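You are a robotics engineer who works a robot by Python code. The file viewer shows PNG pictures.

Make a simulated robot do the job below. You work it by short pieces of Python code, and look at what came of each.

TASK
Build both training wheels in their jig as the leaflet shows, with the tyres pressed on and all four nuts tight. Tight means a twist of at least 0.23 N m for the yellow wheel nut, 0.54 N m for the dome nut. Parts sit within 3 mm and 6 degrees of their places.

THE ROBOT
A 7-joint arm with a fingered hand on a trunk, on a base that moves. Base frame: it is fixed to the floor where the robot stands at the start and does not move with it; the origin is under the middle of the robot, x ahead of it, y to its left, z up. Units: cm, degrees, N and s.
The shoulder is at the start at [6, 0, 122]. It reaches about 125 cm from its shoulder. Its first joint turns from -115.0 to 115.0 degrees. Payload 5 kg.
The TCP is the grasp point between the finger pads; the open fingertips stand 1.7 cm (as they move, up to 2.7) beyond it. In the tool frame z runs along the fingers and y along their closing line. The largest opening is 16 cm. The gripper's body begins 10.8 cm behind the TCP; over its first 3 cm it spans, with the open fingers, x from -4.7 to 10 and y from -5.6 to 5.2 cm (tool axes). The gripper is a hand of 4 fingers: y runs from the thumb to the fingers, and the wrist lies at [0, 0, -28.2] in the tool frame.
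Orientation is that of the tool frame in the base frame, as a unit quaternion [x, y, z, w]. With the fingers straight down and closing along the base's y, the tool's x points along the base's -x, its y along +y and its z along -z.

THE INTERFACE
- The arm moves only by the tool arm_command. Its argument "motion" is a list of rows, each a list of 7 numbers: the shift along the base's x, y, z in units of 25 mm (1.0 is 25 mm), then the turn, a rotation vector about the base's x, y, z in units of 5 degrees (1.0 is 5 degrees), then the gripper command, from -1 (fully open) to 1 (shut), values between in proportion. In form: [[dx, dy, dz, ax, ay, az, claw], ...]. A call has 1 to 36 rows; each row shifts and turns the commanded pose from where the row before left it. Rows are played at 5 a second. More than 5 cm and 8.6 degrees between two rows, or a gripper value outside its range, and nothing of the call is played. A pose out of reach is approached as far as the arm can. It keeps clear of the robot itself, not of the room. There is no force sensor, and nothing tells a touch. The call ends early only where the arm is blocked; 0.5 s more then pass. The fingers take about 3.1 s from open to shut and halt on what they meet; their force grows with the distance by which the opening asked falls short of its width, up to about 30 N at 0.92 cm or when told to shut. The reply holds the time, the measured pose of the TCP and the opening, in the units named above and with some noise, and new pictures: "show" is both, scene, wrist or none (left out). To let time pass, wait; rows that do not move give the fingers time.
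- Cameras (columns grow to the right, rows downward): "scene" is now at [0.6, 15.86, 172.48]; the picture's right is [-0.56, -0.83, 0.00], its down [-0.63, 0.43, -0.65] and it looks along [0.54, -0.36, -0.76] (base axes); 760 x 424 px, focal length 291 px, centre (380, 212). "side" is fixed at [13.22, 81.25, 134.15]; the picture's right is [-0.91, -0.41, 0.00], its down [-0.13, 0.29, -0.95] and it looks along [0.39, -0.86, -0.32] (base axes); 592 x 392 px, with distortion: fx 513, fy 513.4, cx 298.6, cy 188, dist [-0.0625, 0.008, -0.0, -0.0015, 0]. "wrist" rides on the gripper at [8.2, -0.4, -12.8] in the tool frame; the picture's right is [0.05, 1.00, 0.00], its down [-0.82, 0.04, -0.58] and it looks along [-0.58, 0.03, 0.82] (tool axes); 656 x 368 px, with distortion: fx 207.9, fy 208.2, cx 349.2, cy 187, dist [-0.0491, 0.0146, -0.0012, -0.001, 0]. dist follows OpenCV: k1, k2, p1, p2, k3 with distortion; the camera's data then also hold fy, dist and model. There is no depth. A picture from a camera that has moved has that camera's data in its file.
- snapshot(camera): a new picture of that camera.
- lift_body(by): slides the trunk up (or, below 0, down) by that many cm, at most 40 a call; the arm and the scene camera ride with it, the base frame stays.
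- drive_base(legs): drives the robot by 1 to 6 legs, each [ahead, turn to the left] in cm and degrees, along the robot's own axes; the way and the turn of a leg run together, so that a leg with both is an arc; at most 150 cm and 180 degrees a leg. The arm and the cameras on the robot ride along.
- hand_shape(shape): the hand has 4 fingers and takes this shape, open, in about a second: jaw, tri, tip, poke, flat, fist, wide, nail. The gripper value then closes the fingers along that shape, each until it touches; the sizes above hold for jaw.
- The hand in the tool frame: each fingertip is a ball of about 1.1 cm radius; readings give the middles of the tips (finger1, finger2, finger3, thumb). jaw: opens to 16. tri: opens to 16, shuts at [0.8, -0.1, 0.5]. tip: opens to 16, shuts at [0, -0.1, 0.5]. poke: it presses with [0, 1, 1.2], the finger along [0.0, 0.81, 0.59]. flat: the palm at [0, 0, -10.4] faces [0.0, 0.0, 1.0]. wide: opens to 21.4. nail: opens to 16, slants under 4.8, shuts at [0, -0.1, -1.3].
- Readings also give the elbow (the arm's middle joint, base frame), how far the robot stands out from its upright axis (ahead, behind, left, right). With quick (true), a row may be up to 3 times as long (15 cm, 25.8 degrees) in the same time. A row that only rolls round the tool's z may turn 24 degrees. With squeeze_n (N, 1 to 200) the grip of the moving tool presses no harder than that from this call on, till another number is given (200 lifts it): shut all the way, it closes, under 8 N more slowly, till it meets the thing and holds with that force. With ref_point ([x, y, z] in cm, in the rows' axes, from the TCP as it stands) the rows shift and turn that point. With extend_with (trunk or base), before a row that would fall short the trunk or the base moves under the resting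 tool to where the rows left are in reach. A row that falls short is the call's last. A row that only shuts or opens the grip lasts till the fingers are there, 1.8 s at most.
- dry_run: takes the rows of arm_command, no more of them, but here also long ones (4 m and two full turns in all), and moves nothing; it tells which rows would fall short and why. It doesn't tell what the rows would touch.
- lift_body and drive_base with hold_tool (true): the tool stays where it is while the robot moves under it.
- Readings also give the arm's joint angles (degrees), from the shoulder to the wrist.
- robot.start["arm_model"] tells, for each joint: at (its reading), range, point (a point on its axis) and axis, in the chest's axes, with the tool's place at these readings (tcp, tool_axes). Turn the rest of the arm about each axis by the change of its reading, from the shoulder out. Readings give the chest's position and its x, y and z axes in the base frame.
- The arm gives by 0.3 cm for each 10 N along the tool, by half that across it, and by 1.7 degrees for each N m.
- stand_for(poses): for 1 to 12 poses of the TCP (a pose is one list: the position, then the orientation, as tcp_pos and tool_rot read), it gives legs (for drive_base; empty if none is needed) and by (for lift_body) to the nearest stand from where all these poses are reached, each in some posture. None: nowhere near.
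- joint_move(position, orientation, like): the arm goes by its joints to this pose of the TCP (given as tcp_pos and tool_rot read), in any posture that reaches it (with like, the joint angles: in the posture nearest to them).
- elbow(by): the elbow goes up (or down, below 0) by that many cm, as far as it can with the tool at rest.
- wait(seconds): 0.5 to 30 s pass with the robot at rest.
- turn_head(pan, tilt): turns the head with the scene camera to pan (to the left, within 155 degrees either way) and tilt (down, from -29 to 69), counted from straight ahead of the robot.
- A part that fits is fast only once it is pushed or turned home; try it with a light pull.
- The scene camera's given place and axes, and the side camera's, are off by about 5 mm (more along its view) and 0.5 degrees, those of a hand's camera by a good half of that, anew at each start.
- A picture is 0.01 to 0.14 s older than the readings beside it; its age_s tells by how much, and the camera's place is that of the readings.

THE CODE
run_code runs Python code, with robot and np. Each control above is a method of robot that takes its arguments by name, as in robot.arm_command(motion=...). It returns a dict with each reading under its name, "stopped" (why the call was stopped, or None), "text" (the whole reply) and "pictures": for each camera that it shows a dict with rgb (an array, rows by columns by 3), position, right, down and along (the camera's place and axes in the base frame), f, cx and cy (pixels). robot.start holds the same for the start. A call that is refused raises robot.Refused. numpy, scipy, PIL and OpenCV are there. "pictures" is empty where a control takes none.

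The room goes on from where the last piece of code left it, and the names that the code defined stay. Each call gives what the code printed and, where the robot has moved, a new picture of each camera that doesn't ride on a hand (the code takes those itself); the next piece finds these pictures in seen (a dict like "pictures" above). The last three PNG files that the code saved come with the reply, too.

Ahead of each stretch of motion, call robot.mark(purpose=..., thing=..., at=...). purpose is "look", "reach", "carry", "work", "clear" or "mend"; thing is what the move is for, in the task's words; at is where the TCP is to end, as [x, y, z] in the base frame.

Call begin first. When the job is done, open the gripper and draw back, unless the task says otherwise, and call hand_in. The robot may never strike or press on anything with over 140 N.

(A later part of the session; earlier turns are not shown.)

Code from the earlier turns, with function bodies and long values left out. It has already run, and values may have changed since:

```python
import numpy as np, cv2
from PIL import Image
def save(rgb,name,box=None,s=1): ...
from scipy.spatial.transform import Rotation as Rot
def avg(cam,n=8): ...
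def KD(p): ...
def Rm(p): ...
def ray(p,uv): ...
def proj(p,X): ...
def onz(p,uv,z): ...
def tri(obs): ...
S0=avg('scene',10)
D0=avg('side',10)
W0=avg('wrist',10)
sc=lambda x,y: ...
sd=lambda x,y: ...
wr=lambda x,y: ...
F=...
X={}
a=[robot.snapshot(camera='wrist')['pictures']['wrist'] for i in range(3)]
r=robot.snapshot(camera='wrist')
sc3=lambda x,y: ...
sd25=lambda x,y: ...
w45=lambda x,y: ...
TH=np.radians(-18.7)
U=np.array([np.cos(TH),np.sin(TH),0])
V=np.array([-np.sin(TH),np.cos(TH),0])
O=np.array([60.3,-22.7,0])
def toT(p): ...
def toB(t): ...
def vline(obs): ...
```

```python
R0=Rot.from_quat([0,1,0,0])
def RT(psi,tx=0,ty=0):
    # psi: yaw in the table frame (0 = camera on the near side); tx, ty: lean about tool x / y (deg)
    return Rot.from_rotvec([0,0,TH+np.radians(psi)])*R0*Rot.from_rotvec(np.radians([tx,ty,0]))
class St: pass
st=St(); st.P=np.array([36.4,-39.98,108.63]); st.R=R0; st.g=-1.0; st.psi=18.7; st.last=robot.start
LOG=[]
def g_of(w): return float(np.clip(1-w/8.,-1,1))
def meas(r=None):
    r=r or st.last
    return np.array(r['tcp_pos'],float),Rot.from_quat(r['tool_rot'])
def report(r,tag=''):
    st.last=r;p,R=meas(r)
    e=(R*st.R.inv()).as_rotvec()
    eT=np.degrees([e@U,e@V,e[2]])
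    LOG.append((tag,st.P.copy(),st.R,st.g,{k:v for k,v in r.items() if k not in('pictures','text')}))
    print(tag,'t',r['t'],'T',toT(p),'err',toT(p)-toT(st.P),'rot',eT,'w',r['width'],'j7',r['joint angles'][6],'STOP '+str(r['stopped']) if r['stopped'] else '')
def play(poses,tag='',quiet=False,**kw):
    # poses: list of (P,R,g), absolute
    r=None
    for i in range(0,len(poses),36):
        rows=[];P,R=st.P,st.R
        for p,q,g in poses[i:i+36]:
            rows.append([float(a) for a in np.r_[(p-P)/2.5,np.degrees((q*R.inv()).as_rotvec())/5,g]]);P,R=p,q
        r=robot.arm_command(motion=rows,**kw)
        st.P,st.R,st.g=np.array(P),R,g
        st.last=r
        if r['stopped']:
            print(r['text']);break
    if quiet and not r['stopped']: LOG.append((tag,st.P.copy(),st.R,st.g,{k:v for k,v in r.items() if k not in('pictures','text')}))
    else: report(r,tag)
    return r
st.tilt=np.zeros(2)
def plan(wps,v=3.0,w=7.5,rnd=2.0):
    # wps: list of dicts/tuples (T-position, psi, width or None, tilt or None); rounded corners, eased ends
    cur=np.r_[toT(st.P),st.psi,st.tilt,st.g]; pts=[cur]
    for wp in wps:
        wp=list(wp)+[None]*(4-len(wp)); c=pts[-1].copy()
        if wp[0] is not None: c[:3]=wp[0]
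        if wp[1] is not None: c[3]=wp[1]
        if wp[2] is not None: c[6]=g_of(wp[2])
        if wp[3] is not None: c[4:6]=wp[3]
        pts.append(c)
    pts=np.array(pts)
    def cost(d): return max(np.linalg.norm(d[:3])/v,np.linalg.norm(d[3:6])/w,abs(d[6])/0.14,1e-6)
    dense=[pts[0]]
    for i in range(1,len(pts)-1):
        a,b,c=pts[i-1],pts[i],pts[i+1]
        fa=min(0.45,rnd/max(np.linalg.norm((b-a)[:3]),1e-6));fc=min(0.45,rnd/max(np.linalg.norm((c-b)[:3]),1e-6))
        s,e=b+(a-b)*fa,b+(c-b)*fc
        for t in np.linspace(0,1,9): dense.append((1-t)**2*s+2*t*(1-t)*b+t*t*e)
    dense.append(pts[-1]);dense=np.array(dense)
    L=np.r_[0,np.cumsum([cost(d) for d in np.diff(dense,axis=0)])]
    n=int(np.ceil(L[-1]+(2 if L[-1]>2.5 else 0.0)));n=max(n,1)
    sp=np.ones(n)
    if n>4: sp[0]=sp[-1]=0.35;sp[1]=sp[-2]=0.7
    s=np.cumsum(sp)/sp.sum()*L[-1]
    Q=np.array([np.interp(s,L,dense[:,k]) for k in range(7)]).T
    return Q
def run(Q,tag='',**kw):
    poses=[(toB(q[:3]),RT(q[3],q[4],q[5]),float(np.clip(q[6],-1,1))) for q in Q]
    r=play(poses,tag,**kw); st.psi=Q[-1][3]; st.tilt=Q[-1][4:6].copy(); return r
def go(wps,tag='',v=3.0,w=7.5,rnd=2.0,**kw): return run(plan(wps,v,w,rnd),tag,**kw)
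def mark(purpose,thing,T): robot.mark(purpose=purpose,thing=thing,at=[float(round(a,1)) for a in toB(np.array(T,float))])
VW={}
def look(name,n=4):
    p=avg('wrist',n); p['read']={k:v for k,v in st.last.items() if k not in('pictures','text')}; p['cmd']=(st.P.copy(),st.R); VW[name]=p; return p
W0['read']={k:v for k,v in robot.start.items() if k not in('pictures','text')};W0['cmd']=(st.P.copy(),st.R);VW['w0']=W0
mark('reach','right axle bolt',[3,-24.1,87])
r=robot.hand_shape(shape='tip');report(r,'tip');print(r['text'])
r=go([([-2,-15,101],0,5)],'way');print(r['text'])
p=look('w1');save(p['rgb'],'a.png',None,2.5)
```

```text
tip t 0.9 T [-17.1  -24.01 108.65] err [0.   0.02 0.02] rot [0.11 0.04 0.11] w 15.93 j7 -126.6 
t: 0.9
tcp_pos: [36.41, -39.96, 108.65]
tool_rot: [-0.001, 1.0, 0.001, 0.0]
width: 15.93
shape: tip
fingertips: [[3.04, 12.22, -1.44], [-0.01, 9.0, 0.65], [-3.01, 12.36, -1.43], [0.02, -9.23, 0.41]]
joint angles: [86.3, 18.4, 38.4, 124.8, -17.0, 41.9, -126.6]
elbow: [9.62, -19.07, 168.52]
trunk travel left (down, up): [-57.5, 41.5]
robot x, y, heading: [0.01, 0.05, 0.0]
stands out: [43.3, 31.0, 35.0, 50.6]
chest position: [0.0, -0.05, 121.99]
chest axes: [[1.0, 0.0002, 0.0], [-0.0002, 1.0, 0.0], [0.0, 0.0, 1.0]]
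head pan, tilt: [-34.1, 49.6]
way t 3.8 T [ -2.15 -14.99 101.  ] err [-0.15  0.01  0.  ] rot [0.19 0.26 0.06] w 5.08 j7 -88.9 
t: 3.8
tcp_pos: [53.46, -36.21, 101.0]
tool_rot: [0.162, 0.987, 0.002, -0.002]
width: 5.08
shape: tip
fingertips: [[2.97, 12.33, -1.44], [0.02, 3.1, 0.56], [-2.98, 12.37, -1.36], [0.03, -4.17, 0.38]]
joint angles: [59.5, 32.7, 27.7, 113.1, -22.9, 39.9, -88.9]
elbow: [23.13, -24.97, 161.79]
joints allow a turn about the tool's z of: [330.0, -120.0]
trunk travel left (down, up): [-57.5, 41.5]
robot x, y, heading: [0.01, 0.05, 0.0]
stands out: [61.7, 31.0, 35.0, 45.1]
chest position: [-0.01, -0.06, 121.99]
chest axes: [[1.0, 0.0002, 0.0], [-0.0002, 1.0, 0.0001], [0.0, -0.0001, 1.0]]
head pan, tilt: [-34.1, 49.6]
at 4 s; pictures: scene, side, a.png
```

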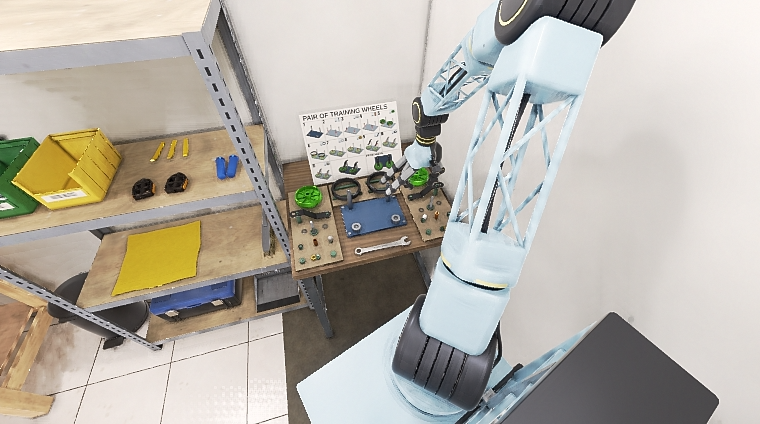

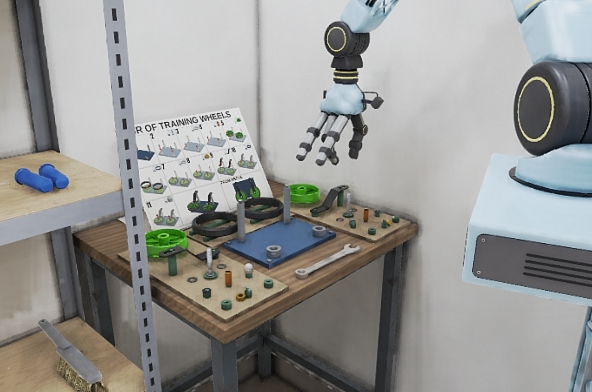

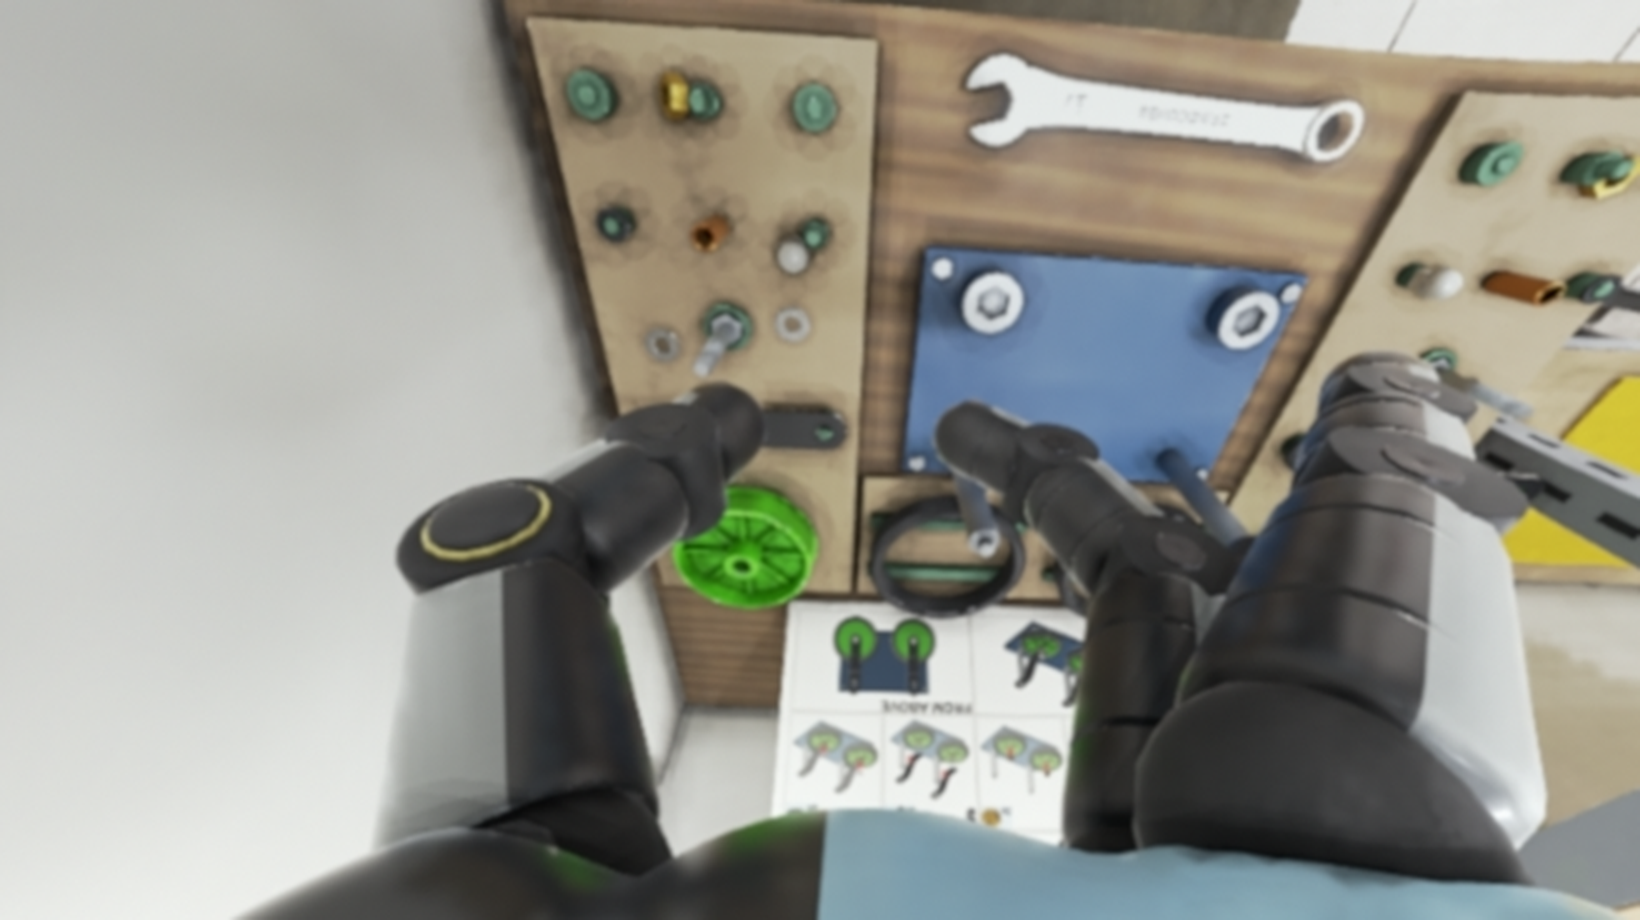

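```python
def camtool(p):
    P,R=meas(p['read']); 
    return R.inv().apply(p['position']-P), (R.inv()*Rot.from_matrix(Rm(p).T)).as_rotvec(degrees=True)
for k,p in VW.items(): print(k,camtool(p))
def ortho(p,c,half,z,s=40,hv=None):
    # top view in the table frame: up = +u, left = +v ; s px per cm
    hv=hv or half
    uu=c[0]+half-(np.arange(int(2*half*s))+.5)/s; vv=c[1]+hv-(np.arange(int(2*hv*s))+.5)/s
    G=np.stack(np.meshgrid(uu,vv,indexing='ij'),-1); G=np.concatenate([G,np.full(G.shape[:2]+(1,),z)],-1)
    uv=projf(p,toB(G).reshape(-1,3)).reshape(G.shape[0],G.shape[1],2).astype(np.float32)
    return np.clip(cv2.remap(np.asarray(p['rgb'],np.float32),uv[...,0],uv[...,1],cv2.INTER_CUBIC),0,255)
def projf(p,X):
    K,D=KD(p);c=(np.asarray(X,float).reshape(-1,3)-p['position'])@Rm(p).T
    x,y=c[:,0]/c[:,2],c[:,1]/c[:,2];r2=x*x+y*y;k=1+D[0]*r2+D[1]*r2*r2+D[4]*r2**3
    xd=x*k+2*D[2]*x*y+D[3]*(r2+2*x*x);yd=y*k+D[2]*(r2+2*y*y)+2*D[3]*x*y
    return np.stack([K[0,0]*xd+K[0,2],K[1,1]*yd+K[1,2]],-1)
def sharp(rgb,sig=1.1,it=12):
    a=(np.asarray(rgb,np.float32)/255)+0.02;e=a.copy()
    for i in range(it):
        e*=cv2.GaussianBlur(a/np.maximum(cv2.GaussianBlur(e,(0,0),sig),1e-4),(0,0),sig)
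    return np.clip((e-0.02)*255,0,255)
p=VW['w1'];q=dict(p);q['rgb']=sharp(p['rgb'])
save(q['rgb'],'a.png',(225,15,365,165),7)
save(np.hstack([ortho(q,(0,8),3,82.5,70),ortho(q,(0,-8),3,82.5,70),ortho(q,(3,-24.2),3,81.2,70)]),'b.png')
```

```text
w0 (array([  8.25,  -0.45, -12.8 ]), array([-28.08, -26.71,  84.03]))
w1 (array([  8.15,  -0.58, -12.51]), array([-28.15, -26.73,  84.13]))
at 4 s; pictures: a.png, b.png
```

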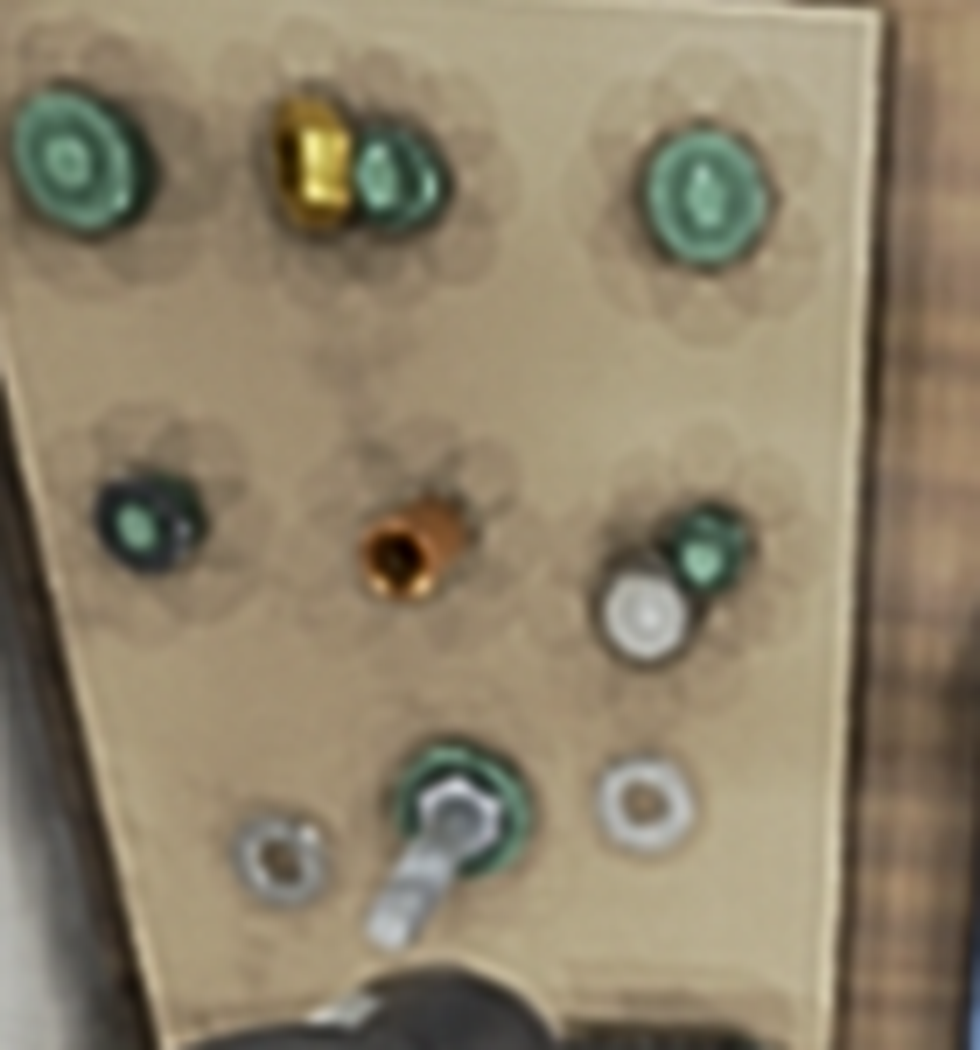

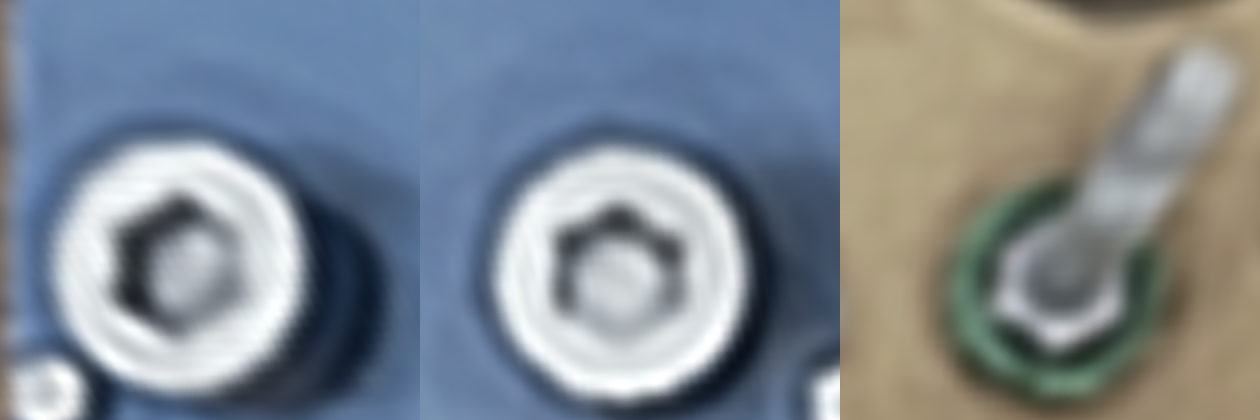

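```python
print(VW['w1']['position'],toT(VW['w1']['position']))
for i in range(3):
    r=robot.snapshot(camera='wrist');p=r['pictures']['wrist'];print(p['position'],p['along'],p['age_s'],r['taken'])
print(st.P, st.P+st.R.apply([8.25,-0.45,-12.8]))
P,R=meas();print(P+R.apply([8.25,-0.45,-12.8]))
print(r['text'])
print(robot.dry_run(motion=[[0,0,-1,0,0,0,0]]))
```

```text
[ 45.59 -34.21 113.55] [-10.24 -15.62 113.55]
[ 45.59 -34.21 113.55] [ 0.55 -0.15 -0.82] 0.021 
[ 45.59 -34.21 113.55] [ 0.55 -0.15 -0.82] 0.021 
[ 45.59 -34.21 113.55] [ 0.55 -0.15 -0.82] 0.021 
[ 53.6  -36.27 101.  ] [ 45.64 -34.05 113.8 ]
[ 45.54 -34.06 113.84]
taken
{'stopped': None, 'text': 'every row is in reach\nfingertips at the last pose, as now bent (base frame): [[54.6, -23.5, 99.8], [54.5, -33.2, 97.9], [60.3, -25.4, 99.8], [52.2, -40.1, 98.0]]', 'every row is in reach': '', 'fingertips at the last pose, as now bent (base frame)': [[54.6, -23.5, 99.8], [54.5, -33.2, 97.9], [60.3, -25.4, 99.8], [52.2, -40.1, 98.0]], 'pictures': {}}
at 4 s; pictures: scene, side
```

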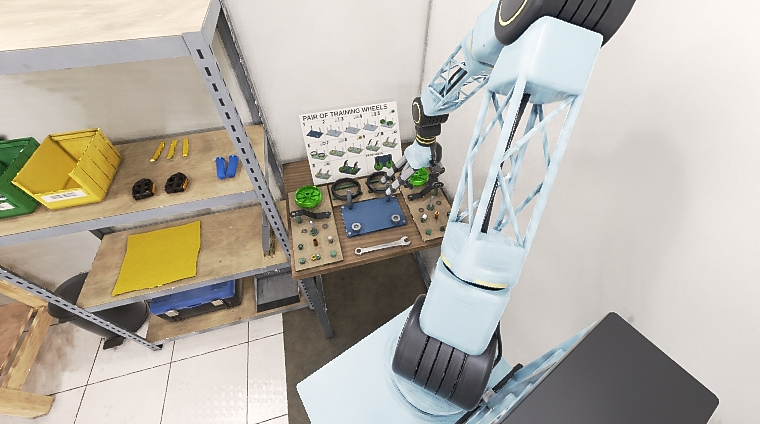

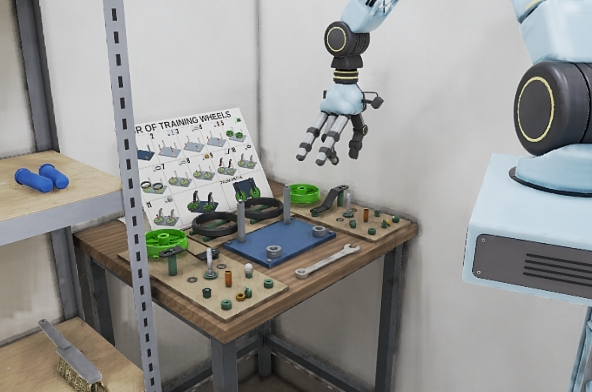

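```python
r=robot.wait(seconds=0.5);report(r,'wait');print(r['text'])
p=robot.snapshot(camera='wrist')['pictures']['wrist'];print(p['position'],Rm(p)[2].round(4).tolist(),Rm(VW['w1'])[2].round(4).tolist());p['read']=r;print(camtool(p))
AM=robot.start['arm_model']
def fk(q,chest=None,links=False):
    T=np.eye(4);out=[]
    for a,pt,ax,qq in zip(AM['at'],AM['point'],AM['axis'],q):
        out.append(T[:3,:3]@np.array(pt)+T[:3,3])
        R=Rot.from_rotvec(np.array(ax)/np.linalg.norm(ax)*np.radians(qq-a)).as_matrix();M=np.eye(4);M[:3,:3]=R;M[:3,3]=np.array(pt)-R@np.array(pt);T=T@M
    c=np.array([0,-0.05,122.]) if chest is None else np.array(chest)
    P=T[:3,:3]@np.array(AM['tcp'])+T[:3,3]+c;R=Rot.from_matrix(T[:3,:3]@np.array(AM['tool_axes']).T)
    return (P,R,np.array(out)+c) if links else (P,R)
print(fk(robot.start['joint angles'])[0],fk(r['joint angles'])[0])
```

```text
wait t 4.3 T [ -2.14 -14.98 101.01] err [-0.14  0.02  0.01] rot [0.21 0.15 0.17] w 5.09 j7 -89.0 
t: 4.3
tcp_pos: [53.47, -36.2, 101.01]
tool_rot: [0.161, 0.987, 0.002, -0.001]
width: 5.09
shape: tip
fingertips: [[2.98, 12.23, -1.33], [0.03, 3.52, 0.65], [-3.07, 12.31, -1.31], [0.0, -3.78, 0.38]]
joint angles: [59.5, 32.7, 27.7, 113.2, -22.9, 39.8, -89.0]
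elbow: [22.87, -25.05, 161.74]
trunk travel left (down, up): [-57.5, 41.5]
robot x, y, heading: [0.01, 0.05, 0.0]
stands out: [61.7, 31.0, 35.0, 45.0]
chest position: [0.0, -0.06, 121.99]
chest axes: [[1.0, 0.0002, -0.0001], [-0.0002, 1.0, 0.0001], [0.0001, -0.0001, 1.0]]
head pan, tilt: [-34.1, 49.6]
[ 45.58 -34.21 113.56] [0.5544, -0.1527, -0.8181] [0.5533, -0.1528, -0.8189]
(array([  8.15,  -0.58, -12.53]), array([-28.09, -26.73,  84.2 ]))
[ 36.35 -39.87 108.5 ] [ 53.37 -36.18 100.77]
at 4 s; pictures: scene, side
```

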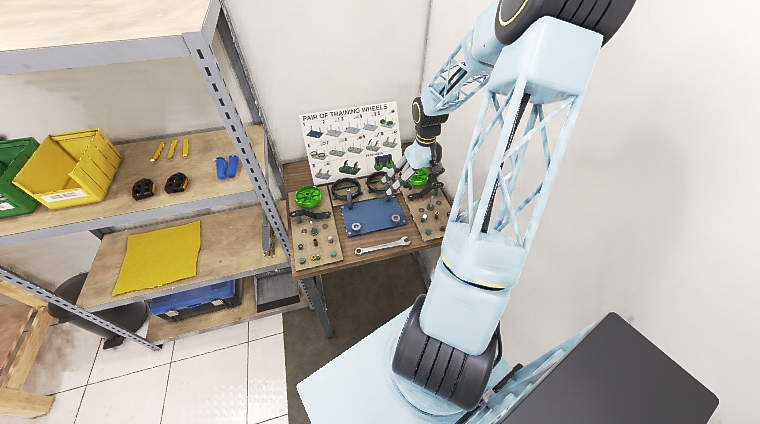

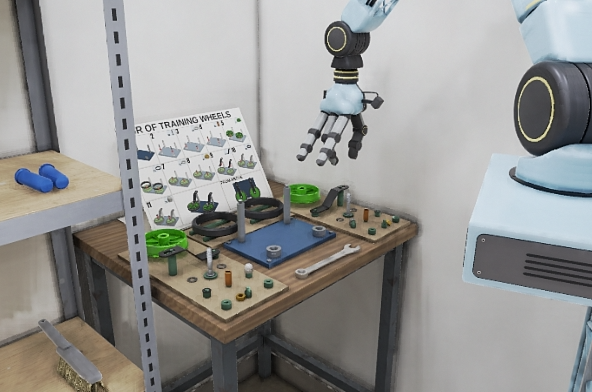

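```python
look('w1')
r=go([([1,-20,96.5],-50,4.5)],'way2')
p=look('w2');print(camtool(p),r['fingertips']);save(p['rgb'],'a.png',None,2)
r=go([([3,-24.1,91],-90,4)],'hover')
p=look('w3');print(camtool(p),r['fingertips']);save(p['rgb'],'b.png',None,2.5)
```

```text
way2 t 6.7 T [  0.85 -19.82  96.37] err [-0.15  0.18 -0.13] rot [ 0.3  -0.2   0.14] w 4.61 j7 -50.8 
(array([  8.06,  -0.49, -12.8 ]), array([-28.11, -26.79,  84.05])) [[2.98, 12.45, -1.39], [0.01, 3.25, 0.66], [-2.93, 12.39, -1.4], [0.03, -3.66, 0.4]]
hover t 8.7 T [  2.78 -24.19  90.98] err [-0.22 -0.09 -0.02] rot [0.32 0.05 0.15] w 3.95 j7 -22.2 
(array([  8.04,  -0.34, -12.89]), array([-28.17, -26.78,  83.93])) [[2.93, 12.34, -1.5], [0.03, 3.05, 0.79], [-2.87, 12.39, -1.49], [0.01, -3.34, 0.39]]
at 9 s; pictures: scene, side, a.png, b.png
```

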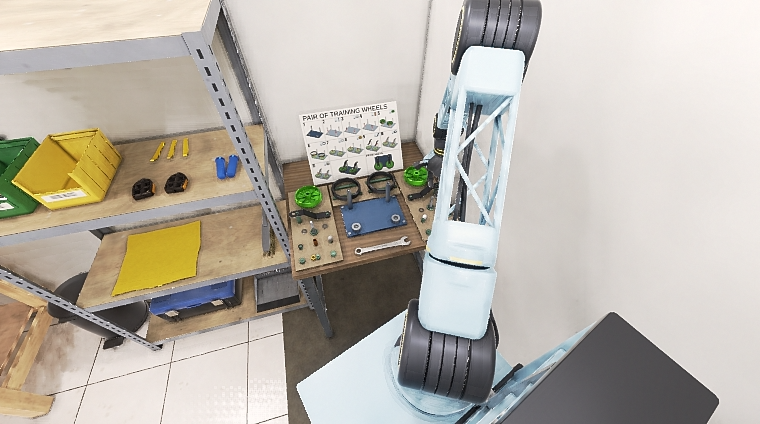

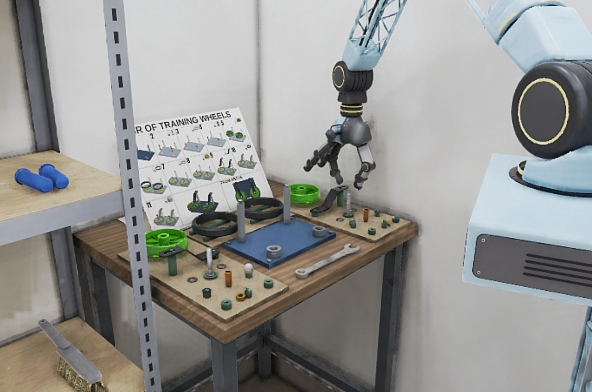

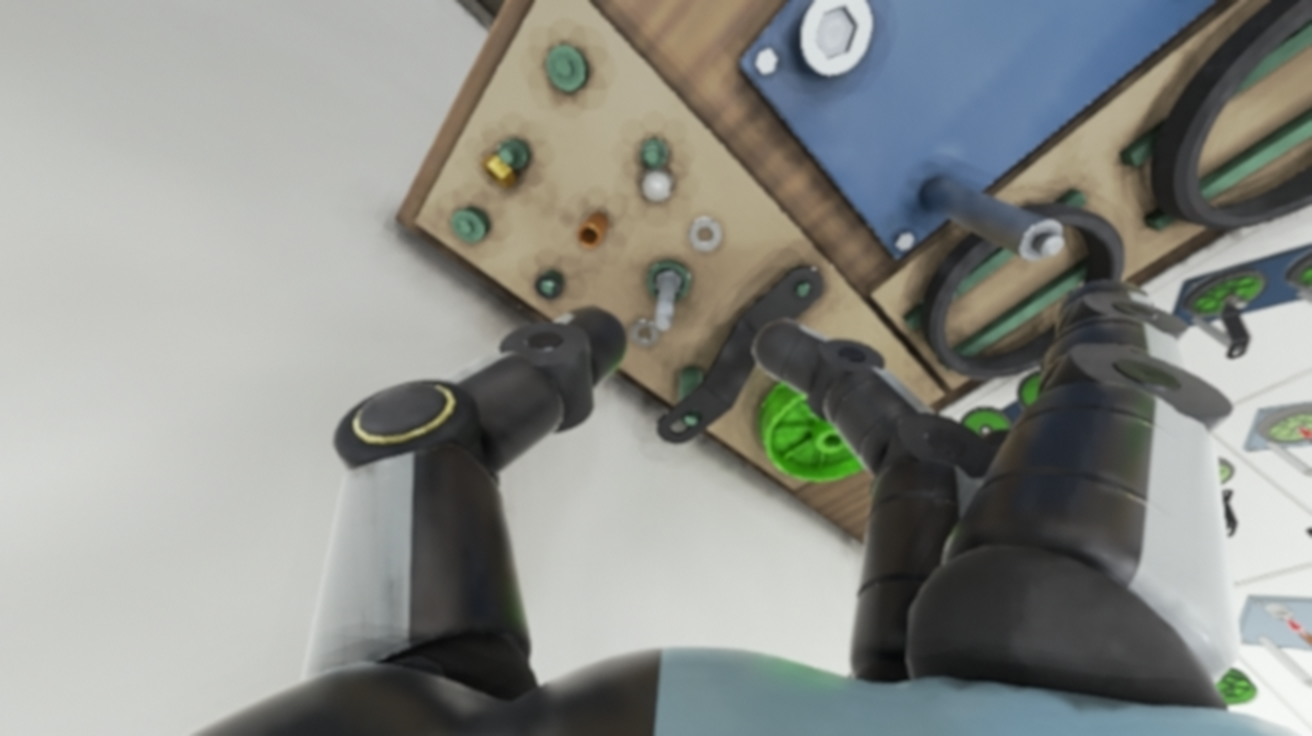

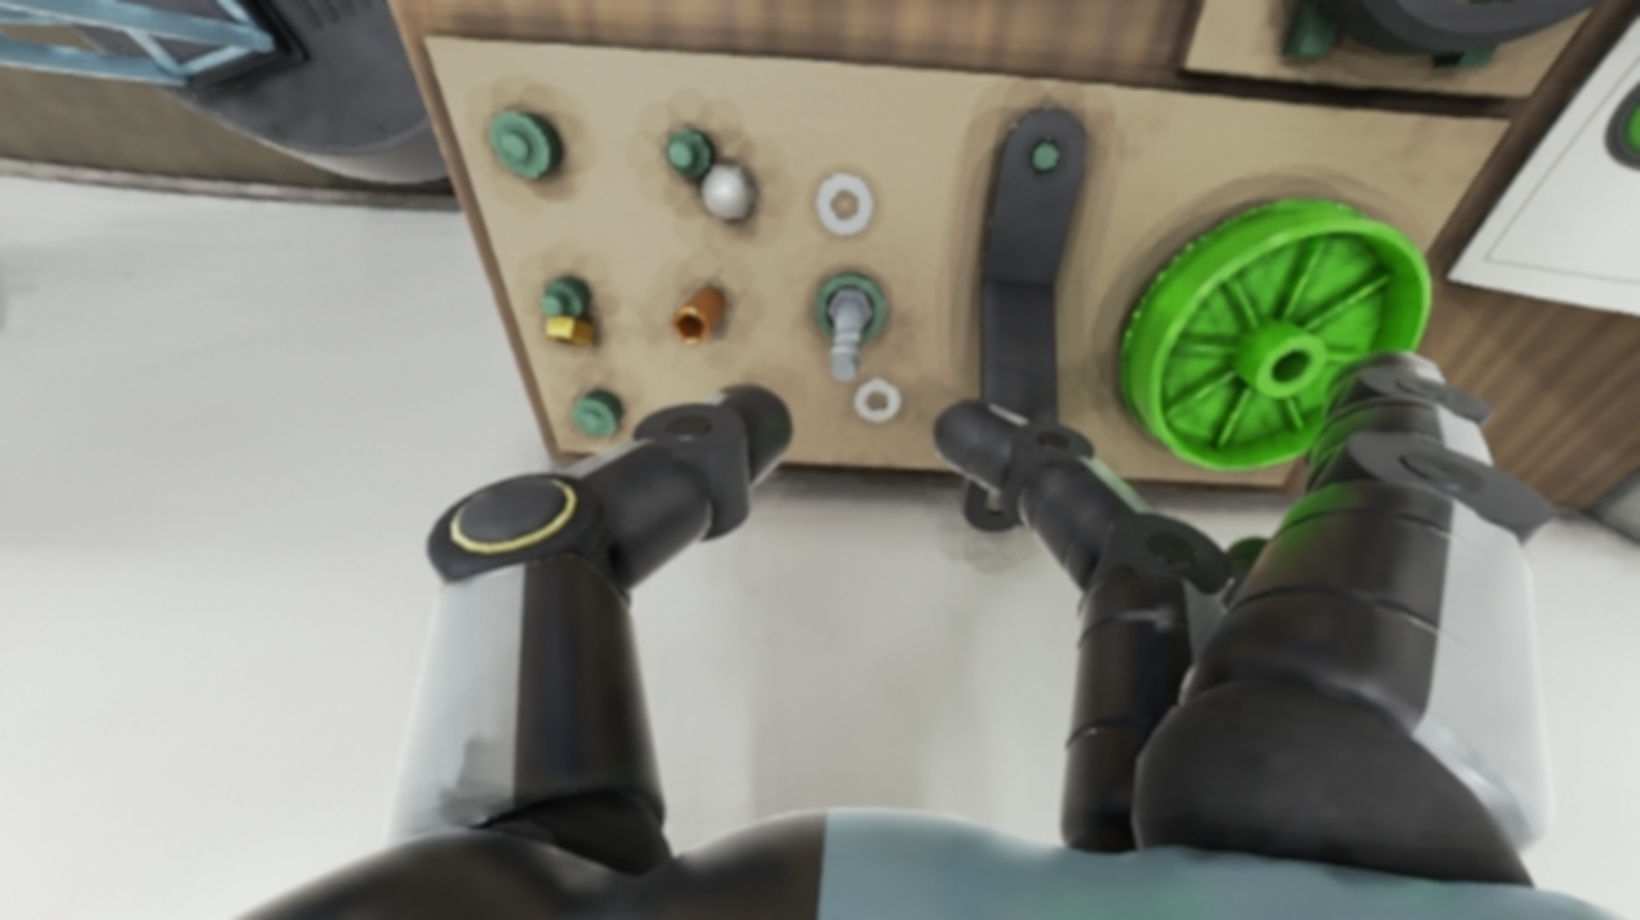

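```python
from scipy.optimize import least_squares
from scipy.ndimage import map_coordinates, gaussian_filter1d
CH={'L':np.array([.33,.34,.33]),'B':np.array([0,0,1.]),'R':np.array([1.,0,0]),'G':np.array([0,1.,0]),'GR':np.array([-1.,1,0]),'BR':np.array([-1.,0,1]),'GB':np.array([0,1.,-1]),'RB':np.array([1.,0,-1]),'RG':np.array([1.,-1,0])}
def chan(p,ch): return np.asarray(p['rgb'],np.float32)@CH[ch].astype(np.float32)
def samp(I,uv): return map_coordinates(I,[uv[...,1],uv[...,0]],order=3,mode='nearest',prefilter=False)
def pT(p,T): return projf(p,toB(np.asarray(T,float).reshape(-1,3)))
def circ(c,r,n=48,a0=0,a1=360,nrm=None):
    a=np.radians(np.linspace(a0,a1,n,endpoint=(a1-a0)<360)); e=np.stack([np.cos(a),np.sin(a),0*a],-1)
    if nrm is not None: e=Rot.align_vectors([nrm],[[0,0,1]])[0].apply(e)
    return np.array(c,float)+r*e,e
def edges(p,P3,E3,ch,sgn,rng=3.0,thr=2.0):
    # search along the outward image normal; sgn=+1: inside brighter
    I=chan(p,ch);a=pT(p,P3);b=pT(p,P3+0.01*E3)
    t=np.gradient(a,axis=0);t/=np.linalg.norm(t,axis=1,keepdims=True)+1e-9;n=np.stack([-t[:,1],t[:,0]],-1);n*=np.sign(((b-a)*n).sum(1))[:,None]
    s=np.arange(-rng,rng+.01,.1);pr=samp(I,a[:,None,:]+s[None,:,None]*n[:,None,:])
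    d=-sgn*np.gradient(pr,s,axis=1) if sgn else np.abs(np.gradient(pr,s,axis=1))
    k=d.argmax(1);ok=(k>0)&(k<len(s)-1)&(d.max(1)>thr)&(a[:,0]>3)&(a[:,0]<I.shape[1]-4)&(a[:,1]>3)&(a[:,1]<I.shape[0]-4)
    return a+s[k][:,None]*n,n,ok,d.max(1)
def fitc(p,c,r,ch='L',sgn=1,rng=3.0,arc=(0,360),fixr=False,it=3,thr=2.0):
    x=np.array([c[0],c[1],r],float)
    for i in range(it):
        P3,E3=circ([x[0],x[1],c[2]],x[2],48,*arc);m,n,ok,st_=edges(p,P3,E3,ch,sgn,rng if i==0 else min(rng,2.0),thr)
        if ok.sum()<10: return None
        f=lambda y:np.r_[((pT(p,circ([y[0],y[1],c[2]],y[2],48,*arc)[0])-m)*n).sum(1)[ok],(y[2]-r)*(300 if fixr else 0.5)]
        s=least_squares(f,x,loss='cauchy',f_scale=0.3);x=s.x
    res=s.fun[:-1]
    return dict(c=np.array([x[0],x[1],c[2]]),r=x[2],uv=pT(p,[x[0],x[1],c[2]])[0],n=int((abs(res)<0.5).sum()),rms=float(np.median(abs(res))),pts=m[ok])
def show(p,name,box=None,s=4,curves=(),pts=(),shp=False,ret=False):
    rgb=sharp(p['rgb']) if shp else p['rgb']
    box=box or (0,0,rgb.shape[1],rgb.shape[0]);box=[int(b) for b in box]
    im=np.array(Image.fromarray(np.clip(rgb,0,255).astype(np.uint8)).crop(box).resize((int((box[2]-box[0])*s),int((box[3]-box[1])*s)),Image.BICUBIC))
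    f=lambda uv:(((np.asarray(uv)-box[:2])+.5)*s-.5)
    cols=[(255,0,0),(0,255,255),(255,0,255),(255,255,0),(0,0,255),(255,128,0)]
    for i,cu in enumerate(curves):
        uv=f(pT(p,cu) if np.shape(cu)[-1]==3 else cu)
        for q in uv:
            if np.all(np.abs(q)<1e4): cv2.circle(im,tuple(np.round(q*16).astype(int)),16,cols[i%6],-1,cv2.LINE_AA,4)
    for q in pts:
        q=f(q);cv2.drawMarker(im,tuple(np.round(q).astype(int)),(255,0,0),cv2.MARKER_CROSS,9,1)
    if ret: return im
    Image.fromarray(im).save(name)
# hand picks (pixels) as starting points
pk={'w0':{k:np.array(v)/4.5+[240,60]-.5 for k,v in dict(wR1=(427,552),wR2=(256,527),pegR1=(544,371),pegR2=(302,281),sockR=(662,606),scrFR=(620,551),scrBR=(513,735),postR=(582,868),slvR=(379,467),hubR=(251,808),pinR=(420,680),ringR=(348,537)).items()},
'w1':{k:np.array(v)/2.5-.5 for k,v in dict(wR1=(793,324),wR2=(662,342),pegR1=(815,107),pegR2=(590,95),sockR=(993,302),scrFR=(942,268),scrBR=(917,463),postR=(984,541),slvR=(705,237),hubR=(741,566),pinR=(824,431),ringR=(727,327),sockL=(1248,320),scrFL=(1291,292),pegL2=(1495,162)).items()},
'w2':{k:np.array(v)/2-.5 for k,v in dict(wR1=(706,234),wR2=(645,332),pegR1=(567,68),pegR2=(469,225),sockR=(837,33),scrFR=(766,61),scrBR=(905,241),postR=(1042,240),slvR=(590,236),hubR=(829,441),pinR=(803,289),ringR=(668,281)).items()},
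'w3':{k:np.array(v)/2.5-.5 for k,v in dict(wR1=(844,204),wR2=(877,400),pegR1=(520,144),pegR2=(594,414),slvR=(692,324),hubR=(1294,365),pinR=(1045,156),ringR=(850,308)).items()}}
SP=dict(wR1=(1.0,'B',1),wR2=(1.0,'B',1),pegR1=(1.1,'GR',1),pegR2=(1.1,'GR',1),pegL2=(1.1,'GR',1),sockR=(1.8,'R',1),sockL=(1.8,'R',1),scrFR=(.5,'R',1),scrBR=(.5,'R',1),scrFL=(.5,'R',1),postR=(.9,'L',1),slvR=(.5,'R',-1),hubR=(.7,'G',-1),pinR=(.45,'G',1),ringR=(1.5,'GR',1))
LM={}
for k in SP:
    o=[(VW[v],pk[v][k]) for v in pk if k in pk[v]]
    if len(o)>1: x,e=tri(o);LM[k]=toT(x);print(k,LM[k],e)
```

```text
wR1 [  1.48 -19.88  81.03] [array([ 1.9, -0.4]), array([ 1.4, -0.2]), array([-0.1,  1.6]), array([1., 5.])]
wR2 [  3.3  -28.67  80.72] [array([ 1.5, -1.2]), array([1.4, 0.4]), array([0.1, 1.2]), array([0.5, 3. ])]
pegR1 [-10.27 -18.3   82.16] [array([2.6, 0.2]), array([ 1.3, -0.4]), array([-0.1,  2.4]), array([3. , 6.1])]
pegR2 [-10.34 -29.52  82.13] [array([ 2.5, -0.6]), array([ 1.3, -0.8]), array([0.5, 1.7]), array([1.8, 3.7])]
sockR [-1.16 -8.01 83.26] [array([ 1.5, -0.1]), array([0.3, 0.5]), array([-2.3,  4. ])]
scrFR [ -2.69 -11.04  82.  ] [array([ 1.4, -0.1]), array([ 0.5, -0.1]), array([-1.4,  4.2])]
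scrBR [ 11.45 -11.08  81.7 ] [array([ 1.2, -0.6]), array([0.5, 0.1]), array([-1.2,  3.1])]
postR [10.46 -7.85 91.06] [array([ 1.3, -0.5]), array([0.8, 0.3]), array([-3. ,  4.3])]
slvR [ -4.22 -23.98  84.25] [array([ 2.1, -0.6]), array([ 1.3, -0.2]), array([0.4, 1.6]), array([1.5, 4.6])]
hubR [ 20.64 -24.4   83.93] [array([ 0.7, -1.3]), array([1.2, 0.1]), array([2., 1.]), array([-2.2,  4.6])]
pinR [  8.68 -17.71  82.42] [array([ 1.6, -0.7]), array([1.8, 0.6]), array([-0.1,  1.4]), array([-0.7,  6.4])]
ringR [  1.81 -24.04  81.27] [array([ 1.8, -0.9]), array([1.6, 0. ]), array([0.5, 1.7]), array([0.5, 4.5])]
at 9 s; pictures: none, as the robot has not moved
```

```python
OB={}
for v in pk:
    for k,uv in pk[v].items():
        if k not in LM: continue
        r_,ch,sg=SP[k];c=toT(onz(VW[v],uv,LM[k][2]))
        f=fitc(VW[v],c,r_,ch,sg,rng=2.5,thr=1.0)
        if f and f['n']>24 and np.linalg.norm(f['uv']-uv)<1.5: OB[v,k]=f['uv']
        else: OB[v,k]=uv
        if f: print(v,k,'d',f['uv']-uv,'r %.2f n %d rms %.2f'%(f['r'],f['n'],f['rms']))
def basepose(p,mode):
    if mode=='cam': return np.array(p.get('pos0',p['position'])),Rot.from_matrix(p.get('Rm0',Rm(p)).T)
    P,R=meas(p['read']) if mode=='tcp' else p['cmd']
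    return P+R.apply([8.2,-.45,-12.8]),R*Rot.from_rotvec([-28.1,-26.75,84.05],degrees=True)
def withpose(p,C,R):
    q={k:v for k,v in p.items()};M=R.as_matrix();q['position']=C;q['right'],q['down'],q['along']=M[:,0],M[:,1],M[:,2];return q
def corr(p,h,mode):
    C,R=basepose(p,mode);return withpose(p,C+R.apply(h[:3]),R*Rot.from_rotvec(h[3:6],degrees=True))
names=list(LM)
for mode in ['cam','tcp','cmd']:
    def f(x):
        res=[];cs={v:corr(VW[v],x[:6],mode) for v in pk}
        for (v,k),uv in OB.items():
            i=names.index(k);res+=list(pT(cs[v],x[6+3*i:9+3*i])[0]-uv)
        return np.r_[res,x[:3]/0.5*0.3,x[3:6]/0.5*0.3]
    s=least_squares(f,np.r_[np.zeros(6),np.concatenate([LM[k] for k in names])],loss='soft_l1',f_scale=0.4)
    print(mode,s.x[:6],'rms',np.sqrt(np.mean(s.fun[:-6]**2)),'med',np.median(abs(s.fun[:-6])))
    print({k:s.x[6+3*i:9+3*i].round(2).tolist() for i,k in enumerate(names)})
```

```text
w0 wR1 d [0.1  1.07] r 0.96 n 43 rms 0.11
w0 wR2 d [ 0.31 -0.01] r 0.70 n 21 rms 0.01
w0 pegR1 d [0.2  0.55] r 1.06 n 48 rms 0.11
w0 pegR2 d [0.02 0.1 ] r 1.03 n 48 rms 0.19
w0 sockR d [-0.03  0.51] r 1.77 n 48 rms 0.10
w0 scrFR d [0.01 0.27] r 0.53 n 48 rms 0.01
w0 scrBR d [ 0.21 -0.02] r 0.57 n 48 rms 0.10
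w0 postR d [0.26 0.26] r 1.06 n 28 rms 0.43
w0 slvR d [-0.02  0.67] r 0.39 n 48 rms 0.01
w0 hubR d [0.41 0.3 ] r 0.58 n 48 rms 0.10
w0 pinR d [0.16 0.3 ] r 0.44 n 48 rms 0.10
w0 ringR d [-0.08  0.08] r 1.60 n 47 rms 0.10
w1 wR1 d [-0.04  0.15] r 1.05 n 48 rms 0.12
w1 wR2 d [0.29 1.04] r 0.97 n 46 rms 0.12
w1 pegR1 d [-0.38  0.28] r 1.02 n 48 rms 0.15
w1 pegR2 d [-0.2  -0.04] r 1.05 n 37 rms 0.20
w1 sockR d [-0.24  0.51] r 1.75 n 48 rms 0.10
w1 scrFR d [0.03 0.17] r 0.54 n 48 rms 0.08
w1 scrBR d [-0.    0.13] r 0.54 n 48 rms 0.09
w1 postR d [0.16 0.16] r 1.01 n 34 rms 0.20
w1 slvR d [-0.21 -0.02] r 0.44 n 48 rms 0.01
w1 hubR d [ 0.29 -0.03] r 0.66 n 48 rms 0.01
w1 pinR d [0.48 1.63] r 0.39 n 48 rms 0.20
w1 ringR d [0.24 0.12] r 1.56 n 42 rms 0.11
w2 wR1 d [-0.21  0.55] r 1.05 n 39 rms 0.10
w2 wR2 d [-0.25  0.17] r 1.11 n 31 rms 0.26
w2 pegR1 d [-0.11  0.37] r 1.03 n 48 rms 0.20
w2 pegR2 d [-0.33  0.67] r 1.02 n 35 rms 0.18
w2 sockR d [-0.37 -0.12] r 1.74 n 33 rms 0.10
w2 scrFR d [0.3  0.35] r 0.53 n 48 rms 0.10
w2 scrBR d [0.18 0.46] r 0.55 n 48 rms 0.09
w2 postR d [-0.52  0.3 ] r 0.91 n 36 rms 0.14
w2 slvR d [-0.61 -0.03] r 0.46 n 47 rms 0.10
w2 hubR d [ 1.62 -0.08] r 0.66 n 46 rms 0.10
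w2 pinR d [0.34 0.35] r 0.40 n 47 rms 0.20
w2 ringR d [0.27 0.49] r 1.56 n 42 rms 0.11
w3 wR1 d [0.24 0.46] r 1.10 n 48 rms 0.10
w3 wR2 d [0.15 0.6 ] r 1.13 n 46 rms 0.10
w3 pegR1 d [0.19 0.53] r 1.02 n 46 rms 0.10
w3 pegR2 d [0.17 1.55] r 1.03 n 42 rms 0.18
w3 slvR d [-0.61  0.98] r 0.47 n 48 rms 0.10
w3 hubR d [-1.43  0.7 ] r 0.74 n 48 rms 0.10
w3 pinR d [0.11 0.3 ] r 0.40 n 48 rms 0.11
w3 ringR d [0.04 0.86] r 1.55 n 44 rms 0.10
cam [ 0.16  0.21  0.25 -0.01  0.42 -0.25] rms 0.3625962863242442 med 0.14443507643892417
{'wR1': [1.69, -19.67, 81.55], 'wR2': [3.54, -28.28, 81.22], 'pegR1': [-9.88, -18.22, 82.4], 'pegR2': [-9.88, -29.32, 82.31], 'sockR': [-0.96, -7.76, 83.4], 'scrFR': [-2.43, -10.74, 82.02], 'scrBR': [11.43, -10.75, 82.05], 'postR': [10.03, -7.76, 91.71], 'slvR': [-3.91, -23.77, 84.62], 'hubR': [20.05, -23.72, 84.82], 'pinR': [8.74, -17.46, 82.88], 'ringR': [2.07, -23.79, 81.6]}
tcp [ 0.16  0.21  0.08 -0.03  0.75 -0.17] rms 0.3201648744838561 med 0.10774981850977383
{'wR1': [1.72, -19.39, 81.57], 'wR2': [3.58, -28.02, 81.23], 'pegR1': [-9.96, -17.97, 82.24], 'pegR2': [-9.92, -29.17, 82.22], 'sockR': [-0.96, -7.39, 83.38], 'scrFR': [-2.44, -10.39, 81.97], 'scrBR': [11.64, -10.33, 81.91], 'postR': [10.27, -7.31, 91.6], 'slvR': [-3.92, -23.53, 84.59], 'hubR': [20.04, -23.42, 84.99], 'pinR': [8.77, -17.18, 82.92], 'ringR': [2.1, -23.52, 81.61]}
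cmd [ 1.02  0.51  0.31  0.67 -0.58 -0.43] rms 0.604754253349803 med 0.25136670976093
{'wR1': [2.23, -19.63, 80.45], 'wR2': [4.05, -28.56, 80.31], 'pegR1': [-9.85, -17.98, 81.65], 'pegR2': [-9.9, -29.5, 81.74], 'sockR': [-0.34, -7.15, 81.86], 'scrFR': [-1.99, -10.34, 80.71], 'scrBR': [12.67, -10.45, 80.34], 'postR': [12.46, -6.77, 89.26], 'slvR': [-3.62, -23.82, 83.86], 'hubR': [21.18, -23.92, 83.89], 'pinR': [9.75, -17.4, 81.45], 'ringR': [2.57, -23.91, 80.61]}
at 9 s; pictures: none, as the robot has not moved
```

```python
def sphere_outline(p,Cb,r,n=60):
    d=Cb-p['position'];L=np.linalg.norm(d);d/=L
    c=Cb-d*r*r/L;rr=r*np.sqrt(1-r*r/L/L);a=np.cross(d,[0.3,0.5,0.1]);a/=np.linalg.norm(a);b=np.cross(d,a);t=np.linspace(0,2*np.pi,n,endpoint=False)
    return toT(c+rr*(np.cos(t)[:,None]*a+np.sin(t)[:,None]*b))
h=np.array([0.16,0.21,0.08,-0.03,0.75,-0.17])
ims=[]
for v,box in [('w3',(270,130,430,210)),('w1',(270,130,430,210))]:
    p=corr(VW[v],h,'tcp');P,R=meas(p['read'])
    ims.append(show(p,'',box,8,[sphere_outline(p,P+R.apply(t),1.1) for t in p['read']['fingertips']],ret=True))
Image.fromarray(np.vstack(ims)).save('a.png')
p=corr(VW['w0'],h,'tcp');P,R=meas(p['read'])
show(p,'b.png',(160,110,540,230),4,[sphere_outline(p,P+R.apply(t),1.1) for t in p['read']['fingertips']])
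D1=avg('side',6);P,R=meas(VW['w3']['read'])
show(D1,'c.png',(290,110,400,230),8,[sphere_outline(D1,P+R.apply(t),1.1,20) for t in VW['w3']['read']['fingertips']])
```

```text
at 9 s; pictures: a.png, b.png, c.png
```

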